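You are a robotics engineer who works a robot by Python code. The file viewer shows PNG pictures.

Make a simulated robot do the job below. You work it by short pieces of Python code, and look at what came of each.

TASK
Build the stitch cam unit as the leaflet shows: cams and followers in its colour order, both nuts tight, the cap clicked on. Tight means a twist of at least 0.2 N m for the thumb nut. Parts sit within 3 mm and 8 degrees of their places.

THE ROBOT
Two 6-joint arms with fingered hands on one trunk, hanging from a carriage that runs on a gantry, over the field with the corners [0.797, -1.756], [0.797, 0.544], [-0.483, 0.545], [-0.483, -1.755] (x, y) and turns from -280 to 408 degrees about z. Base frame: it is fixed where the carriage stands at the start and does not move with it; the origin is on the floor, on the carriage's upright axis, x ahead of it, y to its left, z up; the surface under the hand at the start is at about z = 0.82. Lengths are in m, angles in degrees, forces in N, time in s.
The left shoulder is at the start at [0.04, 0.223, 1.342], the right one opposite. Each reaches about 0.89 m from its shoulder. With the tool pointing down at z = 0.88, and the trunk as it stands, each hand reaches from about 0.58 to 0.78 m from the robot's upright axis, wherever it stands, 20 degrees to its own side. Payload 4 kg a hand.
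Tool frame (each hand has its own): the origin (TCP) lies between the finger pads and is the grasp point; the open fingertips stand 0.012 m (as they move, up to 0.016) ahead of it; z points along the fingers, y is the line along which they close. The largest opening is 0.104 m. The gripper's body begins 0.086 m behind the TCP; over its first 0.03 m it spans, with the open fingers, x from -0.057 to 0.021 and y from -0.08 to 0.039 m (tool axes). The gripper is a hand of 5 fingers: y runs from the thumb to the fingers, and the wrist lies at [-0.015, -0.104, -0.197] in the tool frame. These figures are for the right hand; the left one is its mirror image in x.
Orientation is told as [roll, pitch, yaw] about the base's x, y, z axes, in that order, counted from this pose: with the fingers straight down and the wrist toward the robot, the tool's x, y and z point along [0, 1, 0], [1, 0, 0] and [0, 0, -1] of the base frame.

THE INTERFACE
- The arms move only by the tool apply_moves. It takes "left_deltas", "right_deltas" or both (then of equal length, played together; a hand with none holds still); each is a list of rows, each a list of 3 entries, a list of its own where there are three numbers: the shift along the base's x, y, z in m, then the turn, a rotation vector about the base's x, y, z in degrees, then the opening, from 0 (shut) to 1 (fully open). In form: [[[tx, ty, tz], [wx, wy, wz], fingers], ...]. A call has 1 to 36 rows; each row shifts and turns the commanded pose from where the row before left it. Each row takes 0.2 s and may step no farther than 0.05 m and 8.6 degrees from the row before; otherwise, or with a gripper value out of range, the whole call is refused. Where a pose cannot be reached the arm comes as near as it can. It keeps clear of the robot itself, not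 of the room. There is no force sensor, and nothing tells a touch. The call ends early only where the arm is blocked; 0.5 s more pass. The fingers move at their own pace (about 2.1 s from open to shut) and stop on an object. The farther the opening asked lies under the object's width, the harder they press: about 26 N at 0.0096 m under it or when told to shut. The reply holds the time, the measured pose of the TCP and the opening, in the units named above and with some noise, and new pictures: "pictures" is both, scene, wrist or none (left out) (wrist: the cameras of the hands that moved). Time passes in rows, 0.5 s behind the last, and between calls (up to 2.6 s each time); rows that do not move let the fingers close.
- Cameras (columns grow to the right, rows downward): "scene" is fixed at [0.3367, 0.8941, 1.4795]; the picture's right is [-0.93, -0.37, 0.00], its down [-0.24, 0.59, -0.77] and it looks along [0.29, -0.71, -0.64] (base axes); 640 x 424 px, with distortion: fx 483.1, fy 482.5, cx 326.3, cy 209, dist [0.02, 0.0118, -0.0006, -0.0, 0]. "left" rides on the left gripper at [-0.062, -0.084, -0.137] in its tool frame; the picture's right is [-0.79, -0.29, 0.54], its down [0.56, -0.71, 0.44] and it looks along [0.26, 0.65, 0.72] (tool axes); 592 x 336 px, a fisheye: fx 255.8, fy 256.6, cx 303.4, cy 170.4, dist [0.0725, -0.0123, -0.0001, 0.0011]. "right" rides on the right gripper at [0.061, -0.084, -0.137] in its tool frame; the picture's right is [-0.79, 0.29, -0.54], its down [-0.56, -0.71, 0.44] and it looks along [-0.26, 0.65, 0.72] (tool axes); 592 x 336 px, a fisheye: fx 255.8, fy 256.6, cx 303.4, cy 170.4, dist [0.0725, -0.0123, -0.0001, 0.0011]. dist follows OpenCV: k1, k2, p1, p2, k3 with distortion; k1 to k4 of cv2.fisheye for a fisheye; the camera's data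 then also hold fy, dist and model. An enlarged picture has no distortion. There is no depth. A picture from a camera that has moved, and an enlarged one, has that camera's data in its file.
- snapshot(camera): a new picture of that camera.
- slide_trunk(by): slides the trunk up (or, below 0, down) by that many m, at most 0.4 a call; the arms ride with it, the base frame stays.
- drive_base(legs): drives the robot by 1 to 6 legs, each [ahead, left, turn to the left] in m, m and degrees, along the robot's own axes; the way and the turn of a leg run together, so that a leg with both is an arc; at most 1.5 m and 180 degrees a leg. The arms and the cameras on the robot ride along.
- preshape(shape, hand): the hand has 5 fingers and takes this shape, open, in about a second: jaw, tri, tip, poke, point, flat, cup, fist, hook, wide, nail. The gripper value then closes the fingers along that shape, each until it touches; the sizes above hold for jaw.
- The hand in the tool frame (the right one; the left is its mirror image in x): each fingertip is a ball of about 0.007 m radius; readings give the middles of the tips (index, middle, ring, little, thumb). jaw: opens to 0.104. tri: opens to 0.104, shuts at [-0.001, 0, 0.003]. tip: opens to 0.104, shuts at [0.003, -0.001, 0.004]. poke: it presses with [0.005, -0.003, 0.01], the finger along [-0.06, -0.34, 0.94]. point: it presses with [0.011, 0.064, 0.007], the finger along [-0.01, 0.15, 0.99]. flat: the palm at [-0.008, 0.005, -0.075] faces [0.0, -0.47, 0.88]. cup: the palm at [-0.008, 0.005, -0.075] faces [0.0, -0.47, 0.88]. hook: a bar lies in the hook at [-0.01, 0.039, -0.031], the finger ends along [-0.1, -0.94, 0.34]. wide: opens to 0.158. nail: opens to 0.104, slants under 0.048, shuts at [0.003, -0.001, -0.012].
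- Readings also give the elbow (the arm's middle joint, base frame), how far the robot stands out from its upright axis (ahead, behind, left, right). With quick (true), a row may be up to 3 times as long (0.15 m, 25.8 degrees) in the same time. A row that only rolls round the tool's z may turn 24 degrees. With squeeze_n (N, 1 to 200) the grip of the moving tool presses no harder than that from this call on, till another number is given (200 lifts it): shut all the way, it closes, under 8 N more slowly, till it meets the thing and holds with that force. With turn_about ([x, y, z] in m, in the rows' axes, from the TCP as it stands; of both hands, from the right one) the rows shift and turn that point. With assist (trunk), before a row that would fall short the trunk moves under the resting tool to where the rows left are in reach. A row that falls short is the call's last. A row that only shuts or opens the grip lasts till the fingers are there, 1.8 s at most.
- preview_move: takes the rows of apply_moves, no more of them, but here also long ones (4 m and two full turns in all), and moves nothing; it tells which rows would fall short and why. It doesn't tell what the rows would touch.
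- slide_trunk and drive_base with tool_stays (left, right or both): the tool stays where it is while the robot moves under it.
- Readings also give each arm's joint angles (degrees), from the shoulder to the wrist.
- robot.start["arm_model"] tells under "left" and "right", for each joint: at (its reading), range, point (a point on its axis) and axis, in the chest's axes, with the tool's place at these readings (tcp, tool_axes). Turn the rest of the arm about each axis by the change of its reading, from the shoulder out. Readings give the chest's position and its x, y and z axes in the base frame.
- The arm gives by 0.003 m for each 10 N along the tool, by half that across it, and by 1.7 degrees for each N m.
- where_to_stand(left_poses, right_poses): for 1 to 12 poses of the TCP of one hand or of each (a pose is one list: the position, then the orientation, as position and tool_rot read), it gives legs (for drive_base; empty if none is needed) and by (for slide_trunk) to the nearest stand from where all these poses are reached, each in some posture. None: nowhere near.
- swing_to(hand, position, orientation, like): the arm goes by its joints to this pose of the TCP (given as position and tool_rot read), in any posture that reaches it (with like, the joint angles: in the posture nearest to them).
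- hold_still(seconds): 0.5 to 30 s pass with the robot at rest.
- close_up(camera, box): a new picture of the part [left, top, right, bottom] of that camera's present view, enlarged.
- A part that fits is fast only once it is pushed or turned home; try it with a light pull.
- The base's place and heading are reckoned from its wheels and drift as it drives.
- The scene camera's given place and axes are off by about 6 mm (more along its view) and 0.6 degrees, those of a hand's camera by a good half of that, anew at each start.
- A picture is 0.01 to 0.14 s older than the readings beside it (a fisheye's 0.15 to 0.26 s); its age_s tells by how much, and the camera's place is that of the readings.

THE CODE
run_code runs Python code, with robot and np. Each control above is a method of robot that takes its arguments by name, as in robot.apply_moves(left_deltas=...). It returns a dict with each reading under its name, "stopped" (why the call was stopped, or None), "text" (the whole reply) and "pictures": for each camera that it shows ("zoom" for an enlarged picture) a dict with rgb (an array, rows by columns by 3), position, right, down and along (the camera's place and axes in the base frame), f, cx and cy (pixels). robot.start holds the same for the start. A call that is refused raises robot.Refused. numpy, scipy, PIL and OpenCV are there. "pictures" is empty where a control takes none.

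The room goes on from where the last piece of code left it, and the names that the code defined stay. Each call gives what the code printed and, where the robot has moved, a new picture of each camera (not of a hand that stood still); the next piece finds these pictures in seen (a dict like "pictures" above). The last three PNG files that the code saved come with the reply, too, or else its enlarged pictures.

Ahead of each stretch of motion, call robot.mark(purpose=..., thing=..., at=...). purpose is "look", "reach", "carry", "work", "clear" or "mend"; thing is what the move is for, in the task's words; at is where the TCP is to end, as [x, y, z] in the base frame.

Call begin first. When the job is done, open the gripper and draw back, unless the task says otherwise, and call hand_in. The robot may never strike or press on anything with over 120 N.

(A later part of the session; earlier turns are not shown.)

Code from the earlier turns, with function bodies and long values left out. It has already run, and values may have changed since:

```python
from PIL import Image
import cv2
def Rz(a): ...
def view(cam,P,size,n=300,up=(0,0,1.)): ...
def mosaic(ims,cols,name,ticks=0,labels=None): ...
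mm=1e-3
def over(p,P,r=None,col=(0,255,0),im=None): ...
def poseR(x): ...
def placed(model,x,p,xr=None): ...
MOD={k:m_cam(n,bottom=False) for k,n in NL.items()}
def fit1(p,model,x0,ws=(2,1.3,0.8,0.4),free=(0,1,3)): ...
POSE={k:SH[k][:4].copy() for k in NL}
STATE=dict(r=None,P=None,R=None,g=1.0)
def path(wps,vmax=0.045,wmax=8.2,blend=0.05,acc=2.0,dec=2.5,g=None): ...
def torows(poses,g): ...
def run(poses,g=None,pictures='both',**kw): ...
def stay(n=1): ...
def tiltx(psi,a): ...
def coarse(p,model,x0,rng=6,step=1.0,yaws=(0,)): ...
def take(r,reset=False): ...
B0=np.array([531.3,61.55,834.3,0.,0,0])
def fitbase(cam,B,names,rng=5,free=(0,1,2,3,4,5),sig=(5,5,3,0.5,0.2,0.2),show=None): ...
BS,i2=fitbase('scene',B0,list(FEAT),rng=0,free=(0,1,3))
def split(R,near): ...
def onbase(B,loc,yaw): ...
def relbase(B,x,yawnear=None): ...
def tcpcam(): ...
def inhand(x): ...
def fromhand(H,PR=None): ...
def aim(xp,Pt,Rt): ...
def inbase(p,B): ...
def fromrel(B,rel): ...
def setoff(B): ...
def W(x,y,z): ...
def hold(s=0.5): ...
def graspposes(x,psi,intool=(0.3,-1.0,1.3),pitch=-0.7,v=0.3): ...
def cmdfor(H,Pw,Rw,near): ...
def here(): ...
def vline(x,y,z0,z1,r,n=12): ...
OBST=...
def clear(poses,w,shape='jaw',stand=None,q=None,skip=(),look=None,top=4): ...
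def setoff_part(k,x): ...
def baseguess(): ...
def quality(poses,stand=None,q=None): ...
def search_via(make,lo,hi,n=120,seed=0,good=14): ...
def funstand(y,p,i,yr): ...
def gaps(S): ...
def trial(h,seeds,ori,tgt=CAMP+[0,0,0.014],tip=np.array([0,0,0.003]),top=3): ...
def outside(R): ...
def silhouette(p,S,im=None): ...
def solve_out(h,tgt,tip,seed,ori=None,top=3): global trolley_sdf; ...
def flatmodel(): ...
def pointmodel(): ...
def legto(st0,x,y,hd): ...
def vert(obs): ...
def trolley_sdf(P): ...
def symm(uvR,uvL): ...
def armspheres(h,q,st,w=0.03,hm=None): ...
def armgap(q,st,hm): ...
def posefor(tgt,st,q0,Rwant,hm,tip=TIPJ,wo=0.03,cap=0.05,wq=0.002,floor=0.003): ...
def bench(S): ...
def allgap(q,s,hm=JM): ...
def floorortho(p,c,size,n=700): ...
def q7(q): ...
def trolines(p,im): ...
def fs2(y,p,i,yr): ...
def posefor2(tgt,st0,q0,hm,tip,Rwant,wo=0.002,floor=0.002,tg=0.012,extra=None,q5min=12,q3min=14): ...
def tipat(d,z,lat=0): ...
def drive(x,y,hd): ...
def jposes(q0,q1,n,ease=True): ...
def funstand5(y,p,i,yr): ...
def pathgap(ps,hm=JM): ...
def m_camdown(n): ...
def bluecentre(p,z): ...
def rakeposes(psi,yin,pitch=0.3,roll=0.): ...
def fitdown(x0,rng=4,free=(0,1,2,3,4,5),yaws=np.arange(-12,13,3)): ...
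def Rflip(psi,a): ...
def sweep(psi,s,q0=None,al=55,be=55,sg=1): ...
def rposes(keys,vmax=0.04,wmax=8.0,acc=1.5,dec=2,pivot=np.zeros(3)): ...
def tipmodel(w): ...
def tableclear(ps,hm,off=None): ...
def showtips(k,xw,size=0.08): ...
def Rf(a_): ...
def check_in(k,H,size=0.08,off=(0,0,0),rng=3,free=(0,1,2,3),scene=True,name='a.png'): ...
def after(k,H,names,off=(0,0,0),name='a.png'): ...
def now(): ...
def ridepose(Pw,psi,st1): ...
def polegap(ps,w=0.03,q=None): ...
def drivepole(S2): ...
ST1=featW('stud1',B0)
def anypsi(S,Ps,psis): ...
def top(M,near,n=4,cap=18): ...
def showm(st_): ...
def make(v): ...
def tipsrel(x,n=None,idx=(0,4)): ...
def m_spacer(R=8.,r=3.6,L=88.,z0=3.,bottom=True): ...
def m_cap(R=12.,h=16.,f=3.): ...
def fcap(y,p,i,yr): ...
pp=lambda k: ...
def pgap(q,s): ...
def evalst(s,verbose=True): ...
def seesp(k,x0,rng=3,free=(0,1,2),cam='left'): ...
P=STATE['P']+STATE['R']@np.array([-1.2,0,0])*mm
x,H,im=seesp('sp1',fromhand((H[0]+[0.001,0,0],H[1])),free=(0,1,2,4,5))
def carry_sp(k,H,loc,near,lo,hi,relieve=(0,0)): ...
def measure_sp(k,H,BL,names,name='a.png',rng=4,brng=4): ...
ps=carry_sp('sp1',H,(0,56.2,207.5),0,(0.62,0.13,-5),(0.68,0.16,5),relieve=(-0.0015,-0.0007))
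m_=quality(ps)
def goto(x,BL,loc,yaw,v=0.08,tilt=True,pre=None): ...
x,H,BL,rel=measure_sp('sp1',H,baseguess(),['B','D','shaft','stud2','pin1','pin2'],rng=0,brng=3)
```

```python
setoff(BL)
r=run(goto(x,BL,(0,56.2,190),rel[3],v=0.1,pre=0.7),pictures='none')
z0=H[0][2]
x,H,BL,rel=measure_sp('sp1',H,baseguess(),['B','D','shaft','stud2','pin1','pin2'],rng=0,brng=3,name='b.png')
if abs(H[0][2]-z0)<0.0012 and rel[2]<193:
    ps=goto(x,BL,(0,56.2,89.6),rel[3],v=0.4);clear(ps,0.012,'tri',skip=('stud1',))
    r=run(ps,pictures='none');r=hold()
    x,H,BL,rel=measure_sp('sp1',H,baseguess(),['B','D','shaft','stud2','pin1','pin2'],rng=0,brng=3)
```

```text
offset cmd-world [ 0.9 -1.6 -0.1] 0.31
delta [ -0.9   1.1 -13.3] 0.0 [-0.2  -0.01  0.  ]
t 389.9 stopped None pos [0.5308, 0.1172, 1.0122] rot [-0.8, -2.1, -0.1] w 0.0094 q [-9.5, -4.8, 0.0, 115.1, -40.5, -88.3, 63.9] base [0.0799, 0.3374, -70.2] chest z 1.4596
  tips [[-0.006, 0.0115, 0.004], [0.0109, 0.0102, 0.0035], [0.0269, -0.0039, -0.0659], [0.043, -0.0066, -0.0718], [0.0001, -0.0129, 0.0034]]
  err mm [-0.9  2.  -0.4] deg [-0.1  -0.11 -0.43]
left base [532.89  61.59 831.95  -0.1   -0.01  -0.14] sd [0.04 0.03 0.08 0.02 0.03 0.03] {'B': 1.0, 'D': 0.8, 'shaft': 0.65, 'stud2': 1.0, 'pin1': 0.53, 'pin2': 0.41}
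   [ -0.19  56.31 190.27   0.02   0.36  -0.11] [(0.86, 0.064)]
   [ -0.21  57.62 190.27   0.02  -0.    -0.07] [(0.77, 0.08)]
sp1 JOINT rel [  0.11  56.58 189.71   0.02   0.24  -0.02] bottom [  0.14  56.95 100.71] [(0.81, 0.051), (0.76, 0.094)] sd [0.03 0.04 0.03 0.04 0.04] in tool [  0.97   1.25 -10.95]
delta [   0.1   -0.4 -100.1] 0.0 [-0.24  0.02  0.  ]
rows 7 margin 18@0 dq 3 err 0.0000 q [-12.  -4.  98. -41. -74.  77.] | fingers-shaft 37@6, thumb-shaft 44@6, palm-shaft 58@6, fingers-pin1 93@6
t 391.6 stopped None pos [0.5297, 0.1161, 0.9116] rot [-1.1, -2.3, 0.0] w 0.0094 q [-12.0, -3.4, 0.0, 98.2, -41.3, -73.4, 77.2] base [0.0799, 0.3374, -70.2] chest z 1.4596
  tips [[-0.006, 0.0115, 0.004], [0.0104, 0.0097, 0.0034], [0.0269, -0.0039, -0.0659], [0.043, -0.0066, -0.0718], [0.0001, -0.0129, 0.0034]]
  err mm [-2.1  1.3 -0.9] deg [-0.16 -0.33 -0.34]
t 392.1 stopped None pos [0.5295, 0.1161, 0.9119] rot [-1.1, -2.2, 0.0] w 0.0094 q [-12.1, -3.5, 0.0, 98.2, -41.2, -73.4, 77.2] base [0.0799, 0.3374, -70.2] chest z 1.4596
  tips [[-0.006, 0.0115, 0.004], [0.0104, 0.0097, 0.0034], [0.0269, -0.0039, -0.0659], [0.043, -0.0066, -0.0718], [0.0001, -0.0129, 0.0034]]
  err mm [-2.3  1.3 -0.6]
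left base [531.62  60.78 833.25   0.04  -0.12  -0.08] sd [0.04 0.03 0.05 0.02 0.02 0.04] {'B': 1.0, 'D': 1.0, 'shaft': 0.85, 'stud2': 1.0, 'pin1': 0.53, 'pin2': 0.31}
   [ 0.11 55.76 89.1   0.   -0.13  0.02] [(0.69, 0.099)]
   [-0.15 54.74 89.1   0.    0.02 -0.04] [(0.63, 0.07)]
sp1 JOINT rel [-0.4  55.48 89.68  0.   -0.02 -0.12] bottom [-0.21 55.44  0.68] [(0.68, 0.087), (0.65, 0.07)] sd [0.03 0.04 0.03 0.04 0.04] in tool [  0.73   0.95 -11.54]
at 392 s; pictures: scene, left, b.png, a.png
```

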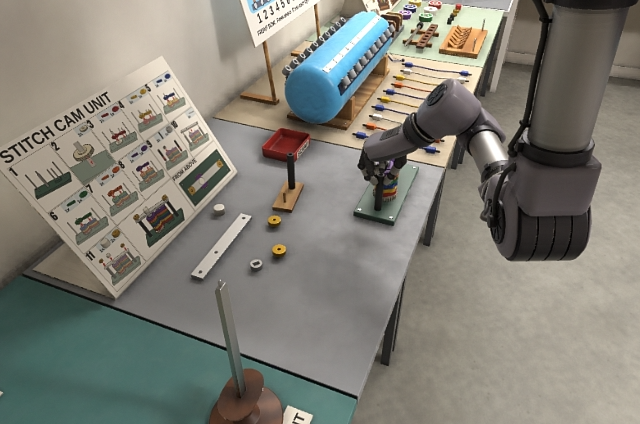

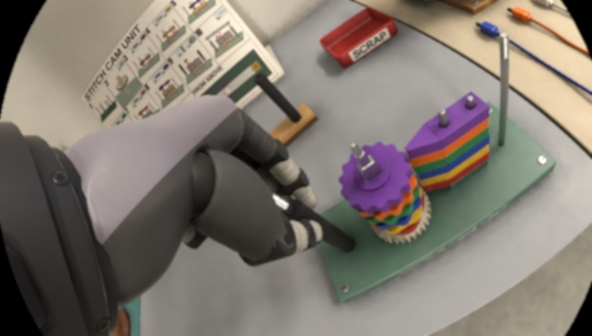

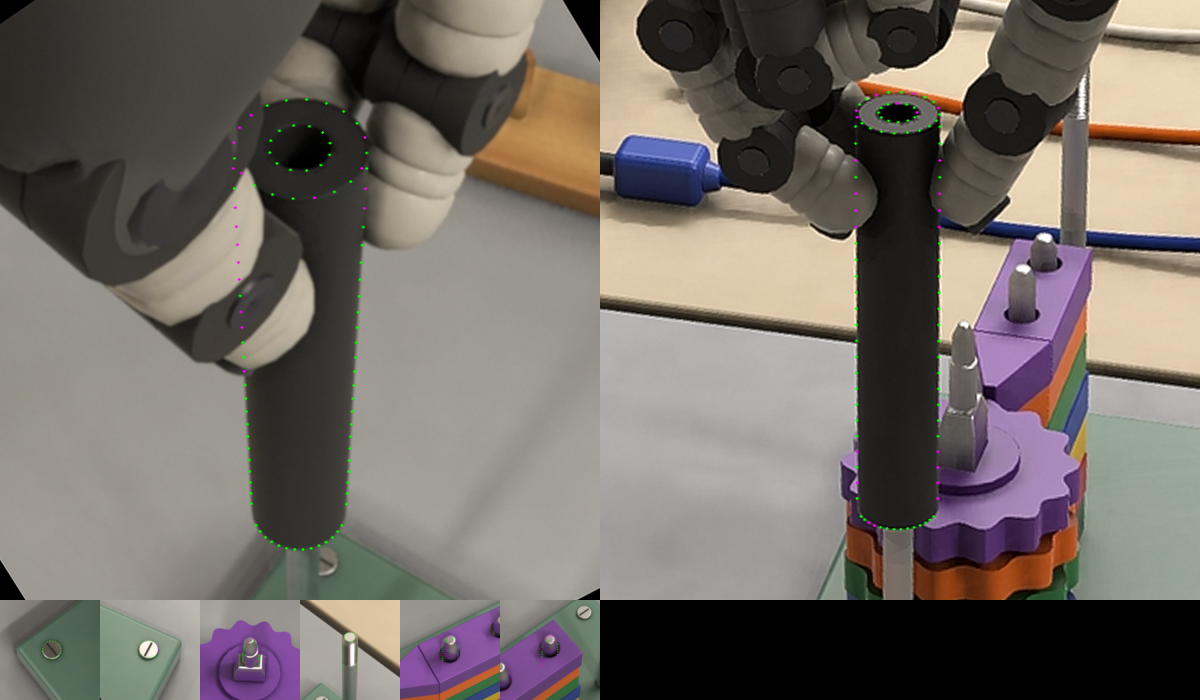

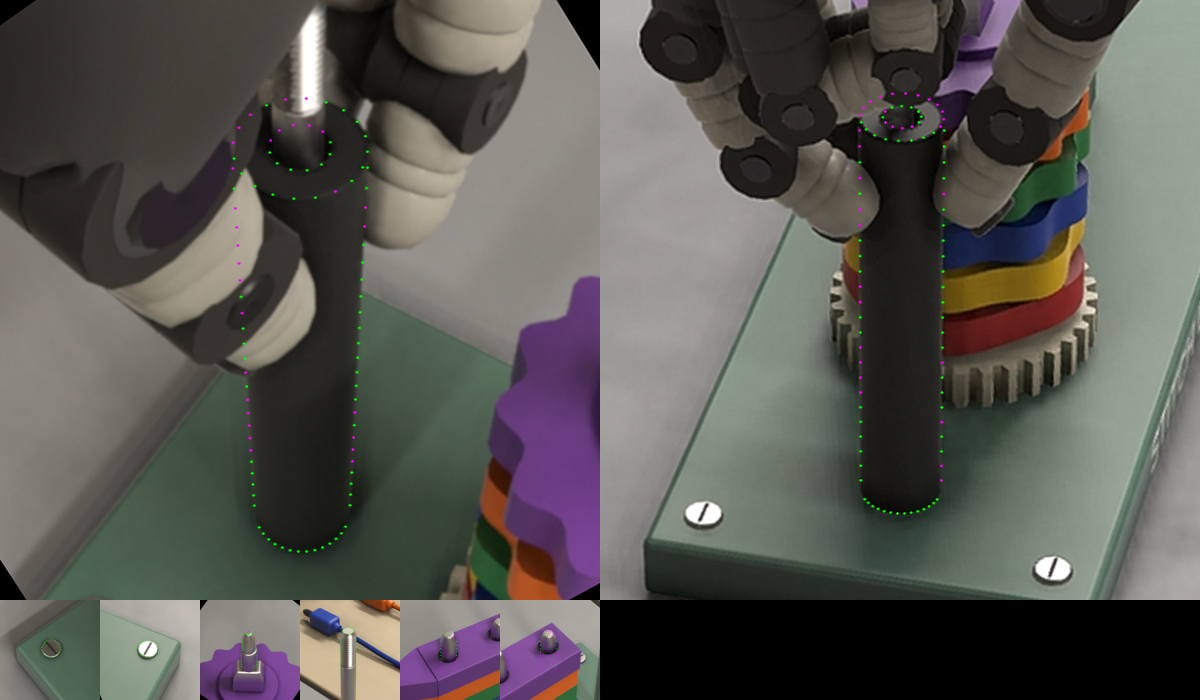

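```python
setoff(BL)
OBST['tube1']=vline(*ST1[:2],0.84,0.916,0.008)
robot.mark(purpose='clear',thing='spacer',at=[0.53,0.117,0.968])
run(stay(1),0.032/0.104,pictures='none')
c2=pp('sp2')
ps=path([([*STATE['P'][:2],0.968],STATE['psi'],0.8,here()),(W(c2[0]-0.02,c2[1],0.966),0.3,1,tiltx(0,-2)),(W(c2[0]-0.0015,c2[1]-0.001,0.945),0.3,0.7,tiltx(0,-2))],blend=[0.012,0.02]);clear(ps,0.032,'tri');print(quality(ps))
robot.mark(purpose='reach',thing='spacer',at=[0.735,0.111,0.909])
r=run(ps,pictures='none');r=hold()
x0=POSE['sp2'].copy();x0[:3]+=(STATE['off']+tcpcam()[0]-STATE['P'])/mm
x,H,im0=seesp('sp2',x0,4);setoff_part('sp2',x);STATE['dyaw']=0.3
ps,H=graspposes(x,0,intool=(1.5,1.2,-9.5),pitch=-2.0,v=0.3)
n=len(ps);r=run(ps+[ps[-1]]*4,[STATE['g']]*(n+1)+[0.006/0.104]*3,pictures='none',squeeze_n=10);r=hold()
x,H,im=seesp('sp2',fromhand(H),free=(0,1,2,4,5))
mosaic([im0,im,view('scene',pp('sp2')-[0,0,0.03],0.13,600)],3,'c.png')
```

```text
offset cmd-world [ 1.4 -1.3  0.1] 0.3
t 393.8 stopped None pos [0.5295, 0.116, 0.912] rot [-1.3, -2.3, 0.0] w 0.0326 q [-12.1, -3.5, 0.0, 98.3, -41.2, -73.4, 77.2] base [0.0799, 0.3374, -70.2] chest z 1.4596
  tips [[-0.0083, 0.0229, 0.0039], [0.0105, 0.0234, 0.0045], [0.026, -0.0072, -0.056], [0.0419, -0.01, -0.0624], [0.0007, -0.0237, 0.0035]]
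  err mm [-2.3  1.2 -0.5] deg [-0.36 -0.33 -0.35]
rows 9 margin 19@1 dq 8 err 0.0000 q [  2.  25.  84. -13. -74.  75.] | thumb-tube1 9@0, fingers-tube1 9@0, thumb-stud1 10@2, fingers-stud1 14@1
(np.float64(18.81765463881438), np.float64(7.666208877622726))
t 396.1 stopped None pos [0.7353, 0.1111, 0.9487] rot [-0.3, -2.1, -0.1] w 0.0327 q [1.1, 25.0, 0.0, 84.9, -12.5, -73.4, 75.0] base [0.0799, 0.3374, -70.2] chest z 1.4596
  tips [[-0.0083, 0.0229, 0.0039], [0.0105, 0.0234, 0.0045], [0.026, -0.0072, -0.056], [0.0417, -0.0086, -0.0621], [0.0007, -0.0237, 0.0035]]
  err mm [-0.5  1.2  3.6] deg [-0.29 -0.1  -0.41]
t 396.6 stopped None pos [0.735, 0.111, 0.9487] rot [-0.2, -2.1, -0.1] w 0.0327 q [1.1, 24.9, 0.0, 85.0, -12.6, -73.4, 75.0] base [0.0799, 0.3374, -70.2] chest z 1.4596
  tips [[-0.0083, 0.0229, 0.0039], [0.0105, 0.0234, 0.0045], [0.026, -0.0072, -0.056], [0.0417, -0.0086, -0.0621], [0.0007, -0.0237, 0.0035]]
  err mm [-0.8  1.1  3.6]
sp2 [735.9  113.35 919.33   0.     0.     0.  ] [(0.89, 0.034)] in tool [ 1.7  0.9 28.2]
offset [ 1.8 -0.7 -2.4] 0.45
grasp delta [  1.    0.1 -37.7] 0.2
t 399.8 stopped None pos [0.7375, 0.1103, 0.9073] rot [-0.3, -2.1, -0.1] w 0.0134 q [2.7, 22.7, 0.0, 76.2, -15.4, -66.3, 76.6] base [0.0799, 0.3374, -70.2] chest z 1.4596
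  tips [[-0.0067, 0.0113, 0.003], [0.0101, 0.011, 0.0022], [0.0278, -0.0059, -0.0634], [0.041, -0.0083, -0.0674], [-0.0013, -0.011, 0.0024]]
  err mm [ 0.7  0.3 -0.1] deg [-0.49 -0.11 -0.57]
t 400.3 stopped None pos [0.7375, 0.1103, 0.9073] rot [-0.3, -2.1, -0.1] w 0.0134 q [2.7, 22.7, 0.0, 76.2, -15.4, -66.3, 76.6] base [0.0799, 0.3374, -70.2] chest z 1.4596
  tips [[-0.0067, 0.0113, 0.003], [0.0101, 0.011, 0.0022], [0.0273, -0.0053, -0.0655], [0.0427, -0.0088, -0.0698], [-0.0013, -0.011, 0.0024]]
  err mm [ 0.7  0.3 -0.1]
sp2 [736.68 113.41 916.55  -0.06   0.39   0.7 ] [(0.34, 0.071)] in tool [ 2.6  0.8 -9.5]
at 400 s; pictures: scene, left, c.png
```

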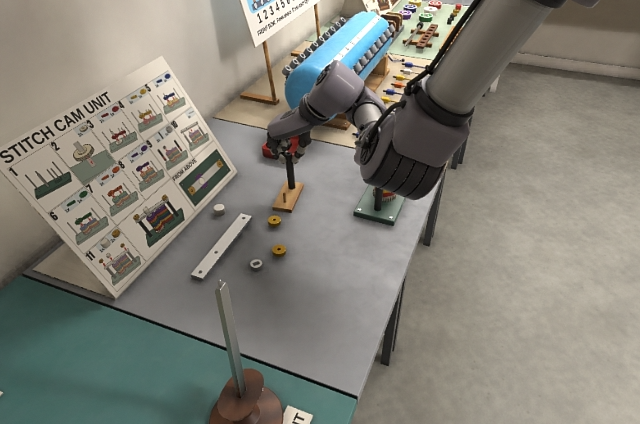

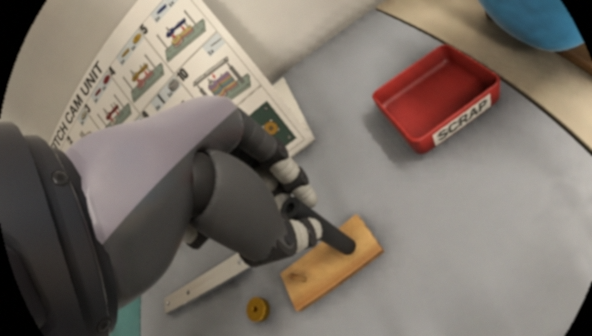

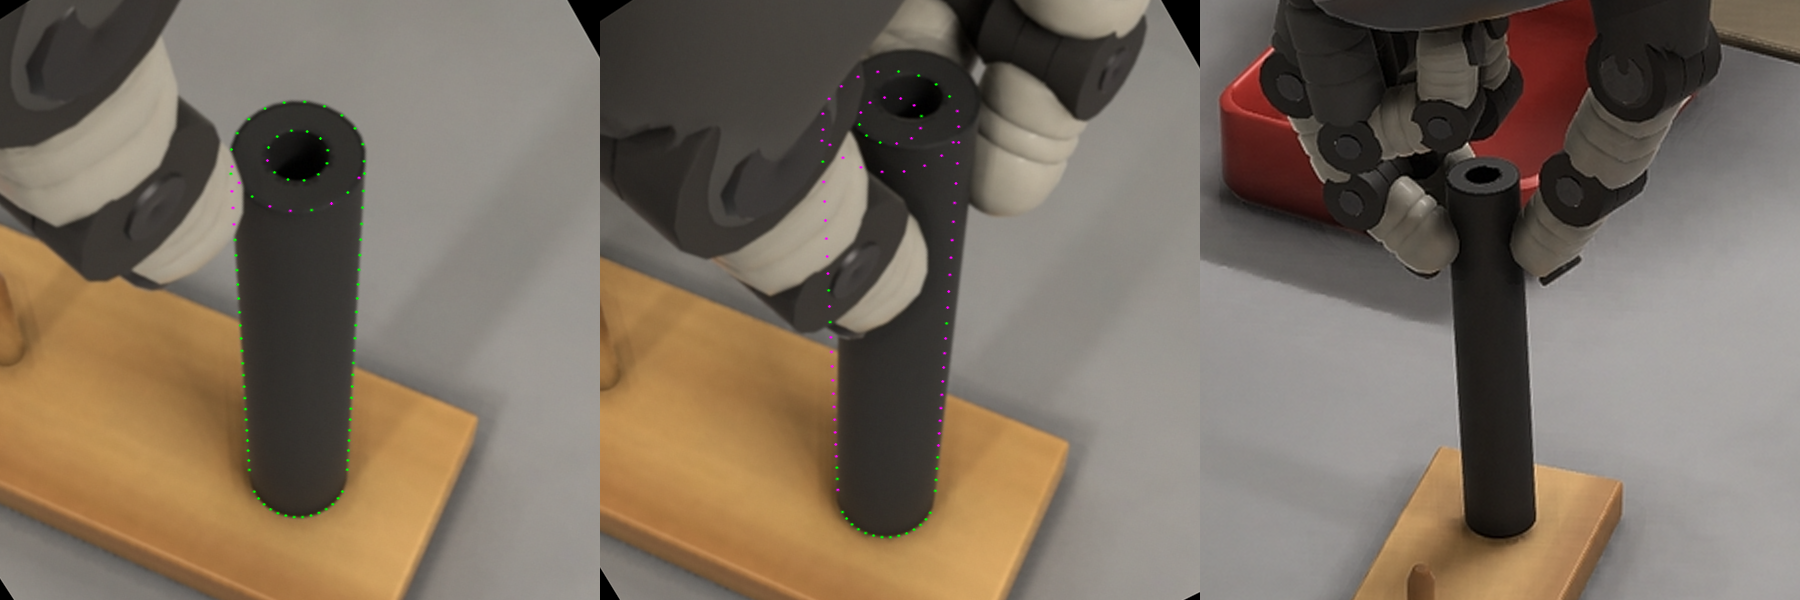

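```python
def fit_sp(k,x0,Bc):
    pl=inbase(view('left',x0[:3]*mm+[0,0,-0.03],0.08,600),Bc);r0=relbase(Bc,x0);psn=inbase(view('scene',fromrel(BS,r0)[:3]*mm+[0,0,-0.042],0.115,600),BS)
    best=None
    for tx in (-3,0,3):
        for ty in (-3,0,3):
            x1=r0.copy();x1[4:]=tx,ty;x1[:3]=r0[:3]+(poseR(x1)-np.eye(3))@[0,0,89.];x1=coarse(pl,MOD[k],x1,2.5,0.5)
            f=fit1(pl,MOD[k],x1,ws=(1.5,0.8,0.4),free=(0,1,2,4,5))
            if best is None or f[1][0][0]>best[1][0][0]: best=f
    f=fit1([pl,psn],MOD[k],best[0],ws=(2,1.2,0.6,0.4),free=(0,1,2,4,5));print(np.round(best[0],2),best[1],np.round(f[0],2),f[1])
    mosaic([over(p,placed(MOD[k],f[0],p)[0],r_) for p,r_ in zip((pl,psn),f[2])],2,'c.png');return fromrel(Bc,f[0])
x0=POSE['sp2'].copy();Bc=B0.copy();Bc[:3]+=[0.3,0.6,-0.5];x0[:3]+=[0.3,0.6,-0.5]
x=fit_sp('sp2',x0,Bc);H=inhand(x);print(np.round(x,2),np.round(H[0]/mm,1))
```

```text
[208.01  50.46  84.53   0.     0.6    3.25] [(0.79, 0.029)] [208.67  50.77  86.09   0.     0.65   3.12] [(0.48, 0.048), (0.82, 0.06)]
[740.27 112.92 919.89   0.     0.65   3.12] [  2.1   4.5 -12.7]
at 400 s; pictures: c.png
```

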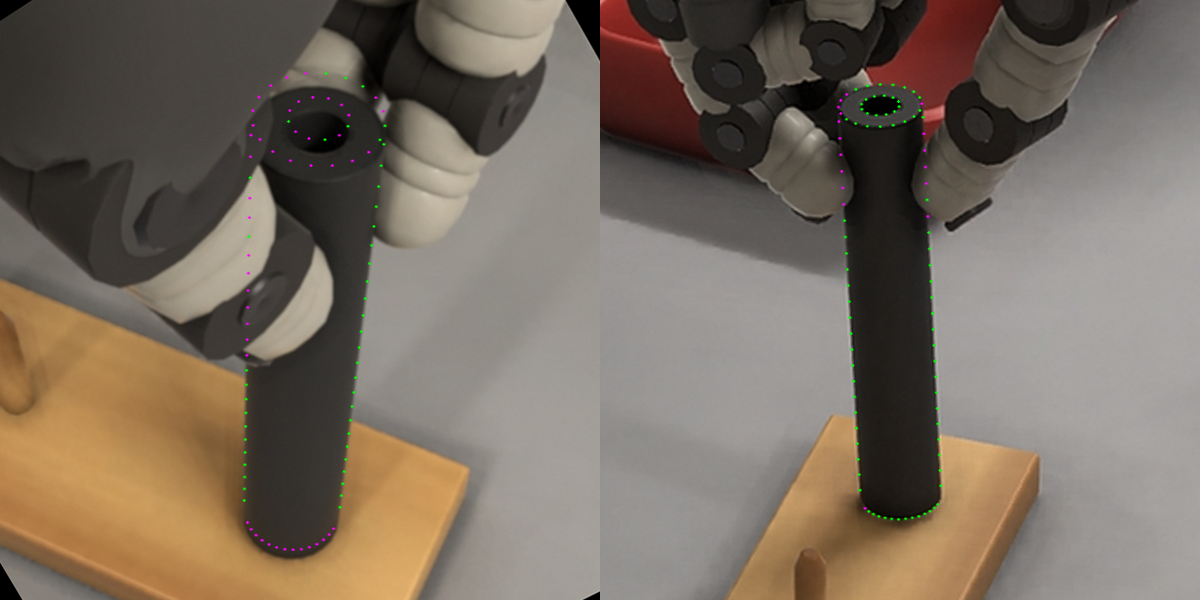

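```python
STATE['off'],STATE['dyaw']=np.array([1.4,-1.3,-0.3])*mm,0.3
H=(np.array([1.3,1.5,-11.8])*mm,H[1])
def carry_sp(k,H,loc,near,lo,hi,relieve=(0,0)):
    Hu=(H[0],STATE['R'].T@Rz(STATE['psi']))
    P,psi,tl=cmdfor(Hu,*onbase(B0,loc,near),near);print('to',P,psi,tl);p0=STATE['P']+np.r_[relieve,0]
    def make(v): return path([(p0+[0,0,0.002],STATE['psi'],0.12,here()),(p0+[0,0,0.095],STATE['psi'],0.55,here()),([v[0],v[1],P[2]+0.014],v[2],1,tiltx(v[2],-2)),(P+[0,0,0.012],psi,0.9,tl),(P,psi,0.25,tl)],blend=[0.002,0.02,0.04,0.01])
    ps=search_via(make,lo,hi,14);clear(ps,0.012,'tri',skip=(k,),look=P);return ps,(H[0],Hu[1])
ps,H=carry_sp('sp2',H,(0,-109.6,207.0),0,(0.62,-0.01,-5),(0.68,0.06,5),relieve=(-0.004,0.0007))
m_=quality(ps);print(m_)
if m_[0]>5:
    robot.mark(purpose='carry',thing='spacer',at=[0.531,-0.048,0.912])
    r=run(ps);r=hold();del OBST['sp2']
    x,H,BL,rel=measure_sp('sp2',H,baseguess(),['A','B','C','D','shaft','stud1','pin1','pin2'])
```

```text
to [ 0.5316 -0.0506  1.0292] 0.30000000000001137 [ 0.1981 -1.9898  0.    ]
via [0.637 0.033 5.   ] margin 11 dq 7 rows 14 length 0.36
rows 14 margin 11@11 dq 7 err 0.0000 q [ 17. -12.  86. -48. -89.  67.] | thumb-stud2 73@13, fingers-stud2 74@13, fingers-tray 103@0, fingers-pin2 104@13 | sight arm 107, barrel 84, cam 149
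(np.float64(11.408897662688931), np.float64(7.157155030270157))
t 403.5 stopped None pos [0.5323, -0.0494, 1.0318] rot [-0.3, -2.3, -0.2] w 0.0118 q [16.5, -11.2, 0.0, 86.9, -47.7, -88.4, 66.9] base [0.0799, 0.3374, -70.2] chest z 1.4596
  tips [[-0.0064, 0.0107, 0.0032], [0.0097, 0.0112, 0.0043], [0.0273, -0.0053, -0.0655], [0.0429, -0.0069, -0.0716], [0.0001, -0.0118, 0.0019]]
  err mm [0.7 1.2 2.6] deg [-0.49 -0.31 -0.51]
t 404.0 stopped None pos [0.5324, -0.0492, 1.0319] rot [-0.3, -2.3, -0.2] w 0.0118 q [16.5, -11.2, 0.0, 86.9, -47.6, -88.4, 66.8] base [0.0799, 0.3374, -70.2] chest z 1.4596
  tips [[-0.0064, 0.0107, 0.0032], [0.0097, 0.0112, 0.0043], [0.0273, -0.0053, -0.0655], [0.0429, -0.0069, -0.0716], [0.0001, -0.0118, 0.0019]]
  err mm [0.8 1.4 2.7]
left base [530.33  61.54 834.08   0.16   0.06   0.19] sd [0.07 0.04 0.13 0.03 0.03 0.05] {'A': 0.1, 'C': 1.0, 'D': 1.0, 'shaft': 0.68, 'stud1': 0.66, 'pin1': 0.69, 'pin2': 0.47}
   [   0.83 -107.58  208.47   -0.32   -2.35    0.63] [(0.81, 0.062)]
   [   2.05 -106.64  208.47   -0.32   -2.74    1.1 ] [(0.85, 0.053)]
sp2 JOINT rel [   2.07 -106.78  208.41   -0.32   -2.68    1.12] bottom [   0.32 -110.95  119.52] [(0.47, 0.051), (0.84, 0.052)] sd [0.04 0.05 0.03 0.04 0.04] in tool [  2.68   3.24 -11.67]
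at 404 s; pictures: scene, left, a.png
```

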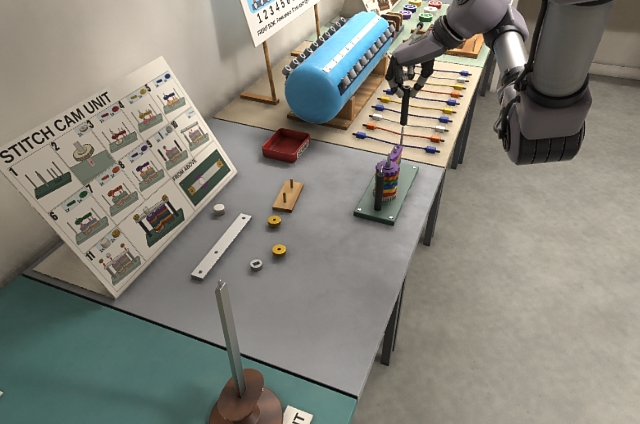

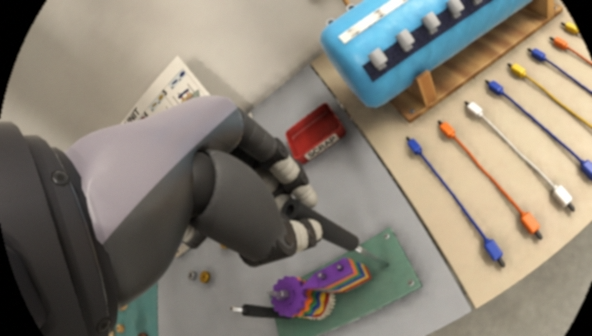

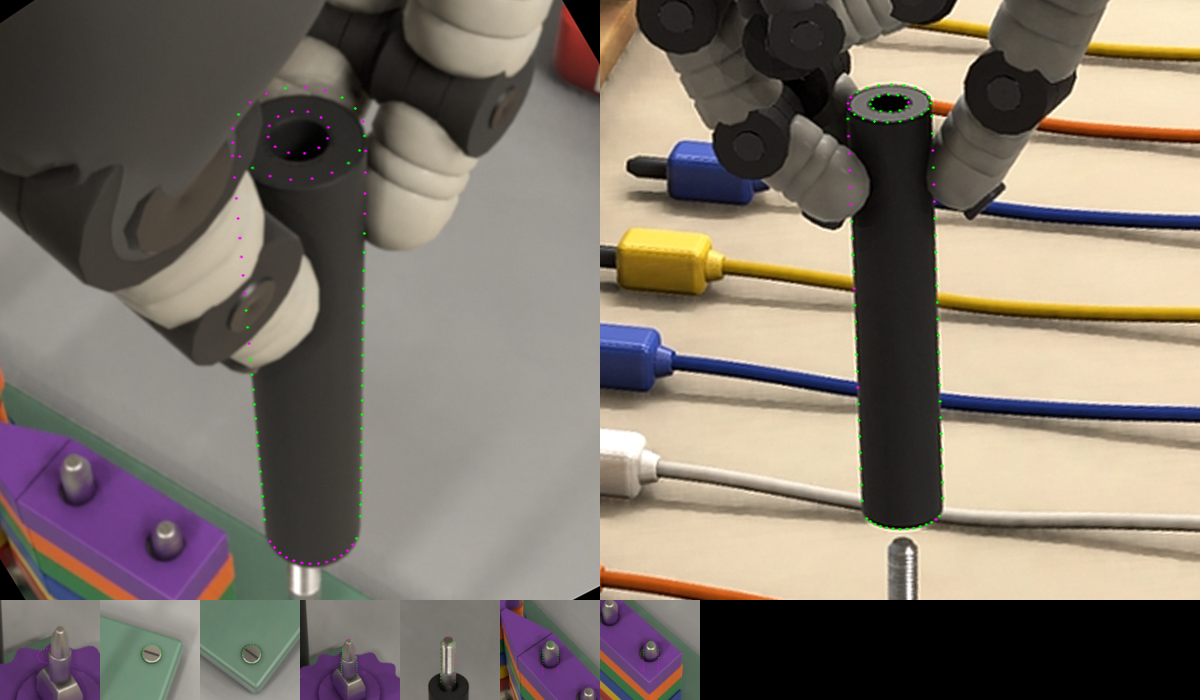

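```python
x,H,BL,rel=measure_sp('sp2',H,BL,['C','D','shaft','stud1','pin1','pin2','stud2'],rng=0,brng=0,name='b.png')
setoff(BL)
ps=goto(x,BL,(0,-109.6,204),rel[3]);clear(ps,0.012,'tri')
r=run(ps,pictures='none');r=hold()
x,H,BL,rel=measure_sp('sp2',H,baseguess(),['C','D','shaft','stud1','pin1','pin2','stud2'],rng=0,brng=3)
```

```text
left base [530.36  61.56 833.76   0.17   0.     0.22] sd [0.06 0.04 0.09 0.02 0.03 0.04] {'C': 1.0, 'D': 1.0, 'shaft': 0.76, 'stud1': 0.78, 'pin1': 0.66, 'pin2': 0.47, 'stud2': 0.41}
   [   0.78 -107.78  208.63   -0.33   -2.29    0.62] [(0.8, 0.062)]
   [   1.99 -106.31  208.63   -0.33   -2.76    1.1 ] [(0.84, 0.055)]
sp2 JOINT rel [   2.13 -106.94  208.34   -0.33   -2.63    1.16] bottom [   0.32 -111.02  119.45] [(0.47, 0.032), (0.85, 0.053)] sd [0.03 0.05 0.03 0.04 0.04] in tool [  2.76   3.44 -11.37]
offset cmd-world [ 1.1 -2.4 -2. ] 0.63
delta [-1.9 -2.1 -4.5] -0.05 [ 2.63 -1.16  0.  ]
rows 3 margin 11@2 dq 1 err 0.0000 q [ 18. -12.  83. -50. -89.  68.] | thumb-stud2 70@2, fingers-stud2 71@2, fingers-pin2 102@2, thumb-pin2 104@2
!! clock: 404.8
left_position: [0.5325, -0.0492, 1.0303]
left_tool_rot: [0.2, -2.4, -0.2]
left_gripper_width: 0.0118
left_shape: tri
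left_fingertips: [[-0.0064, 0.0107, 0.0032], [0.0097, 0.0112, 0.0043], [0.0273, -0.0053, -0.0655], [0.0429, -0.0069, -0.0716], [0.0001, -0.0118, 0.0019]]
left_joint angles: [16.7, -11.2, 0.0, 86.3, -48.0, -88.4, 66.9]
left_elbow: [0.2786, 0.2346, 1.1479]
right_position: [-0.1367, 0.0826, 1.1951]
right_tool_rot: [-171.7, 75.9, 65.8]
right_gripper_width: 0.1037
right_shape: jaw
right_fingertips: [[0.0109, 0.057, 0.0029], [-0.0099, 0.0589, 0.0039], [-0.0305, 0.059, 0.0004], [-0.0545, 0.0557, -0.0183], [-0.0001, -0.0591, 0.0027]]
right_joint angles: [-38.4, 100.0, 0.0
t 404.8 stopped None pos [0.5325, -0.0492, 1.0303] rot [0.2, -2.4, -0.2] w 0.0118 q [16.7, -11.2, 0.0, 86.3, -48.0, -88.4, 66.9] base [0.0799, 0.3374, -70.2] chest z 1.4596
  tips [[-0.0064, 0.0107, 0.0032], [0.0097, 0.0112, 0.0043], [0.0273, -0.0053, -0.0655], [0.0429, -0.0069, -0.0716], [0.0001, -0.0118, 0.0019]]
  err mm [2.8 3.5 5.7] deg [-2.61  0.76 -0.5 ]
t 405.3 stopped None pos [0.5325, -0.0491, 1.0302] rot [0.2, -2.4, -0.2] w 0.0118 q [16.7, -11.2, 0.0, 86.3, -48.0, -88.4, 66.9] base [0.0799, 0.3374, -70.2] chest z 1.4596
  tips [[-0.0064, 0.0107, 0.0032], [0.0097, 0.0112, 0.0043], [0.0273, -0.0053, -0.0655], [0.0429, -0.0069, -0.0716], [0.0001, -0.0118, 0.0019]]
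  err mm [2.8 3.6 5.6]
left base [530.78  62.89 833.52   0.02   0.     0.2 ] sd [0.06 0.04 0.09 0.02 0.03 0.05] {'C': 0.95, 'D': 1.0, 'shaft': 0.79, 'stud1': 0.88, 'pin1': 0.69, 'pin2': 0.47, 'stud2': 0.44}
   [   1.25 -108.32  207.47   -0.3    -1.95    0.55] [(0.81, 0.054)]
   [   2.19 -107.52  207.47   -0.3    -2.29    0.91] [(0.84, 0.058)]
sp2 JOINT rel [   2.27 -107.74  207.36   -0.3    -2.2     1.01] bottom [   0.7  -111.16  118.44] [(0.47, 0.054), (0.83, 0.053)] sd [0.04 0.05 0.03 0.05 0.04] in tool [  2.67   3.35 -11.26]
at 405 s; pictures: scene, b.png, a.png
```

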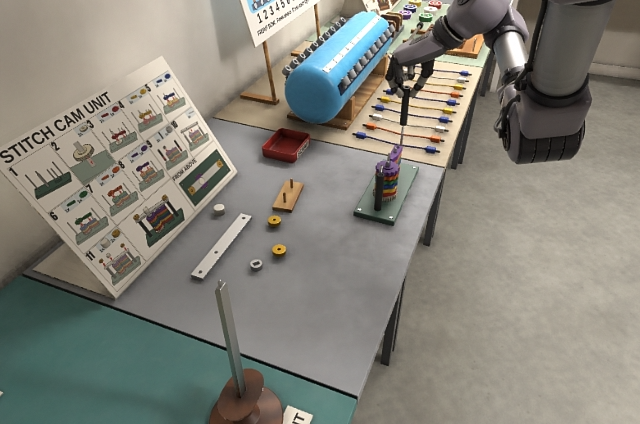

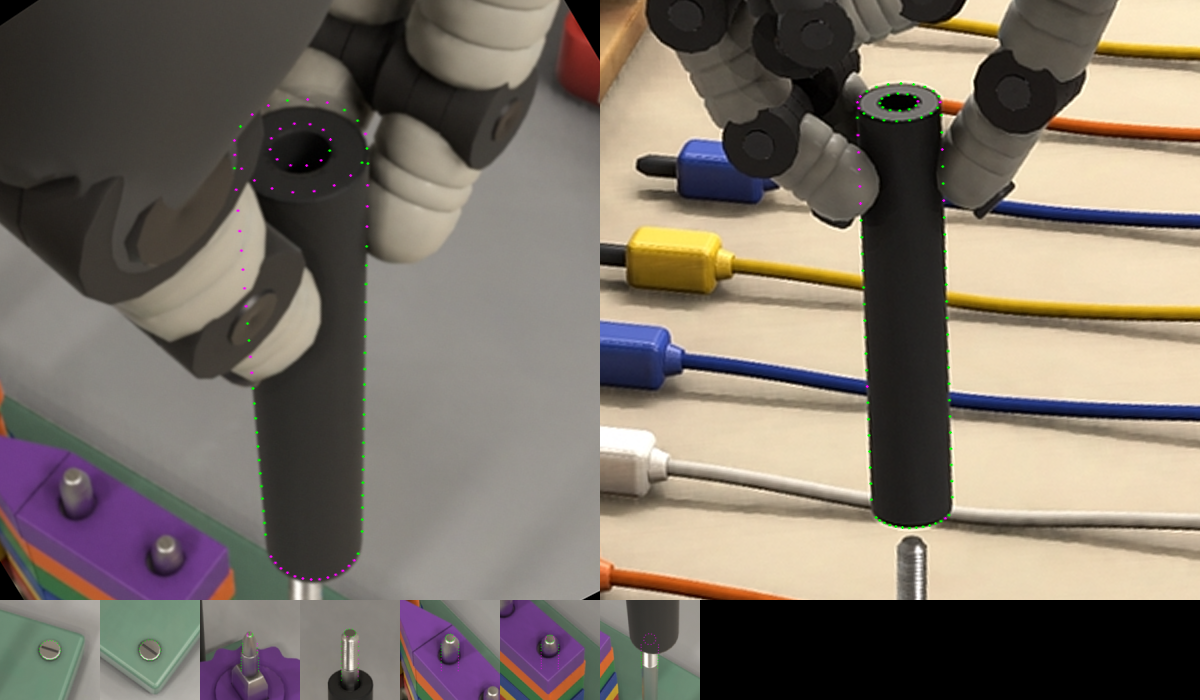

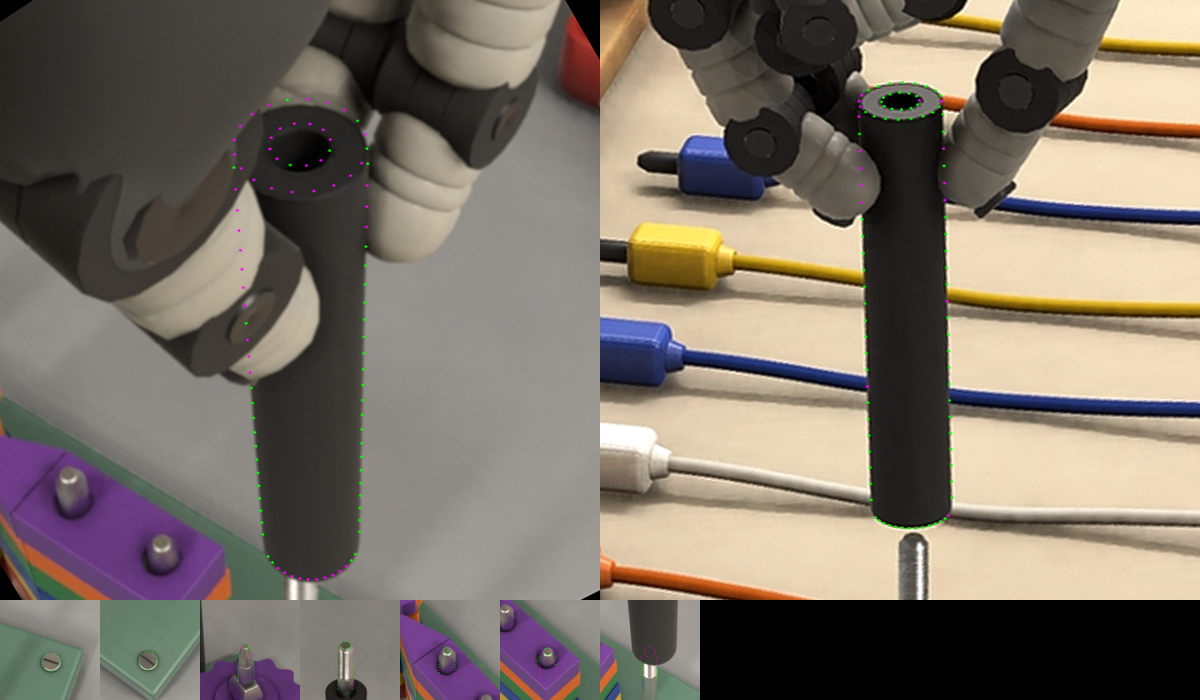

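```python
take(STATE['r'],True);STATE['psi']=split(STATE['R'],0)[0];setoff(BL)
ps=goto(x,BL,(0,-109.6,204),rel[3]);pv=robot.preview_move(left_deltas=torows(ps,STATE['g']));print(pv['text'])
ps=goto(x,BL,(0,-109.6,90),rel[3],v=0.5);pv=robot.preview_move(left_deltas=torows(ps,STATE['g']));print(pv['text'])
for dpsi in (-10,-20,-40):
    ps=goto(x,BL,(0,-109.6,204),rel[3]+dpsi);clear(ps,0.012,'tri');pv=robot.preview_move(left_deltas=torows(ps,STATE['g']));print(dpsi,pv['text'][:300])
```

```text
offset cmd-world [ 1.8 -0.3 -0. ] 0.11
delta [-2.1 -1.4 -3.5] -0.05 [ 2.2  -1.01  0.  ]
left hand would fall short: row 1 (row 1: the arm would meet the robot's body; short by 0.003 m and 2.0 degrees; another posture of the arm reaches the last pose; with assist the robot looks for a place from which the rows are in reach)
left fingertips at the last pose, as now bent (base frame): [[0.541, -0.057, 1.024], [0.541, -0.041, 1.024], [0.521, -0.026, 1.093], [0.519, -0.011, 1.099], [0.518, -0.051, 1.024]]
delta [  -2.5   -1.4 -117.5] -0.05 [ 2.2  -1.01  0.  ]
every row is in reach
left fingertips at the last pose, as now bent (base frame): [[0.54, -0.057, 0.91], [0.54, -0.041, 0.91], [0.52, -0.026, 0.979], [0.518, -0.011, 0.985], [0.517, -0.051, 0.91]]
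delta [-2.4 -0.9 -3.5] -10.05 [ 1.54 -1.37  0.  ]
rows 2 margin 11@1 dq 2 err 0.0000 q [ 14. -12.  89. -47. -84.  57.] | thumb-stud2 70@1, fingers-stud2 71@1, thumb-pin2 103@1, fingers-pin2 103@1
-10 left hand would fall short: row 1 (row 1: the arm would meet the robot's body; short by 0.003 m and 8.0 degrees; another posture of the arm reaches the last pose; with assist the robot looks for a place from which the rows are in reach)
left fingertips at the last pose, as now bent (base frame): [[0
delta [-2.7 -0.4 -3.5] -20.05 [ 0.82 -1.61  0.  ]
rows 4 margin 11@0 dq 6 err 0.0000 q [ 12. -11.  93. -43. -79.  47.] | thumb-stud2 70@3, fingers-stud2 71@3, thumb-pin2 102@3, fingers-pin2 104@3
-20 left hand would fall short: row 1, 2, 3 (row 1: the arm would meet the robot's body; short by 0.001 m and 6.0 degrees; another posture of the arm reaches the last pose; with assist the robot looks for a place from which the rows are in reach)
left fingertips at the last pose, as now bent (base frame
delta [-2.9  0.8 -3.5] -40.05 [-0.68 -1.7   0.  ]
rows 6 margin 12@0 dq 8 err 0.0000 q [  8.  -7. 101. -28. -74.  27.] | thumb-stud2 70@5, fingers-stud2 71@5, thumb-pin2 101@5, thumb-pin1 103@5
-40 left hand would fall short: row 1, 2, 3, 4, 5 (row 1: the arm would meet the robot's body; short by 0.001 m and 7.0 degrees; another posture of the arm reaches the last pose; with assist the robot looks for a place from which the rows are in reach)
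left fingertips at the last pose, as now bent (base
at 405 s; pictures: scene
```

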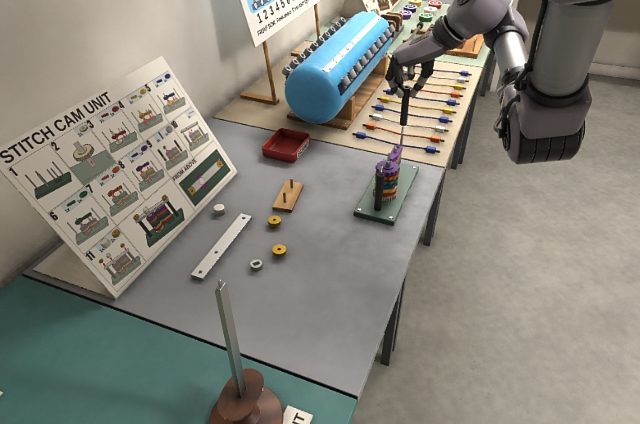

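```python
Pt,Rt=onbase(BL,(0,-109.6,204.3),rel[3]-40);P,psi,tl=aim(x,Pt,Rt)
for dx in (0.004,0.008,0.012):
    ps=path([(STATE['P']+[dx,0.002,0],STATE['psi']-10,0.3,here()),(P+[dx*0.6,0,0.003],psi+12,0.3,(here()+tl)/2),(P,psi,0.1,tl)],blend=0.005,acc=1,dec=1.5)
    clear(ps,0.012,'tri');pv=robot.preview_move(left_deltas=torows(ps,STATE['g']));print(dx,pv['text'][:200])
    if pv['text'].startswith('every'): break
```

```text
rows 7 margin 12@0 dq 7 err 0.0000 q [  8.  -7. 101. -28. -74.  27.] | thumb-stud2 70@6, fingers-stud2 71@6, thumb-pin2 101@6, thumb-pin1 103@6
0.004 every row is in reach
left fingertips at the last pose, as now bent (base frame): [[0.534, -0.06, 1.024], [0.544, -0.048, 1.024], [0.538, -0.024, 1.093], [0.546, -0.01, 1.099], [0.52, -0.041, 1.024]]
at 405 s; pictures: scene
```

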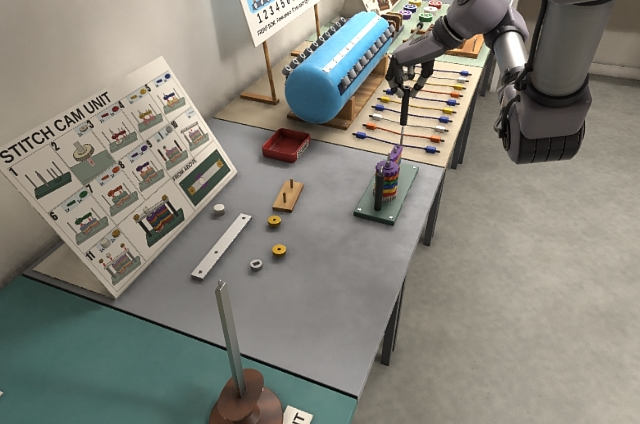

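```python
P=P+[0,0,0.0007]
ps=path([(STATE['P']+[0.004,0.002,0],STATE['psi']-10,0.3,here()),(P+[0.0024,0,0.003],psi+12,0.3,(here()+tl)/2),(P,psi,0.1,tl)],blend=0.005,acc=1,dec=1.5)
r=run(ps,pictures='none');r=hold()
x,H,BL,rel=measure_sp('sp2',H,baseguess(),['B','C','D','shaft','stud1','pin1','pin2','stud2'],rng=0,brng=4)
```

```text
t 407.2 stopped None pos [0.528, -0.0492, 1.0288] rot [2.2, -3.7, -40.2] w 0.0122 q [8.0, -7.1, 0.0, 100.9, -28.3, -73.6, 27.5] base [0.0799, 0.3374, -70.2] chest z 1.4596
  tips [[-0.0064, 0.0107, 0.0032], [0.0097, 0.0118, 0.0031], [0.0273, -0.0053, -0.0655], [0.0429, -0.0069, -0.0716], [0.0001, -0.0118, 0.0019]]
  err mm [-1.6 -0.9  1.1] deg [-0.23 -0.15  0.11]
t 407.7 stopped None pos [0.528, -0.0492, 1.0288] rot [2.3, -3.7, -40.2] w 0.0122 q [8.0, -7.2, 0.0, 100.9, -28.3, -73.6, 27.6] base [0.0799, 0.3374, -70.2] chest z 1.4596
  tips [[-0.0064, 0.0107, 0.0032], [0.0097, 0.0118, 0.0031], [0.0273, -0.0053, -0.0655], [0.0429, -0.0069, -0.0716], [0.0001, -0.0118, 0.0019]]
  err mm [-1.6 -0.9  1.1]
left base [531.23  62.23 832.09   0.04   0.02  -0.15] sd [0.13 0.03 0.23 0.04 0.03 0.05] {'C': 1.0, 'D': 1.0, 'pin1': 0.56, 'pin2': 0.53, 'stud2': 0.53}
   [  -0.24 -109.06  205.96  -40.01    0.27   -1.22] [(0.79, 0.059)]
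   [  -1.09 -108.19  205.96  -40.01    0.05   -1.41] [(0.83, 0.046)]
sp2 JOINT rel [  -0.95 -108.82  205.67  -40.01    0.13   -1.4 ] bottom [   1.22 -108.62  116.7 ] [(0.5, 0.104), (0.84, 0.046)] sd [0.04 0.04 0.03 0.05 0.04] in tool [  1.43   1.48 -11.14]
at 408 s; pictures: scene, left, a.png
```

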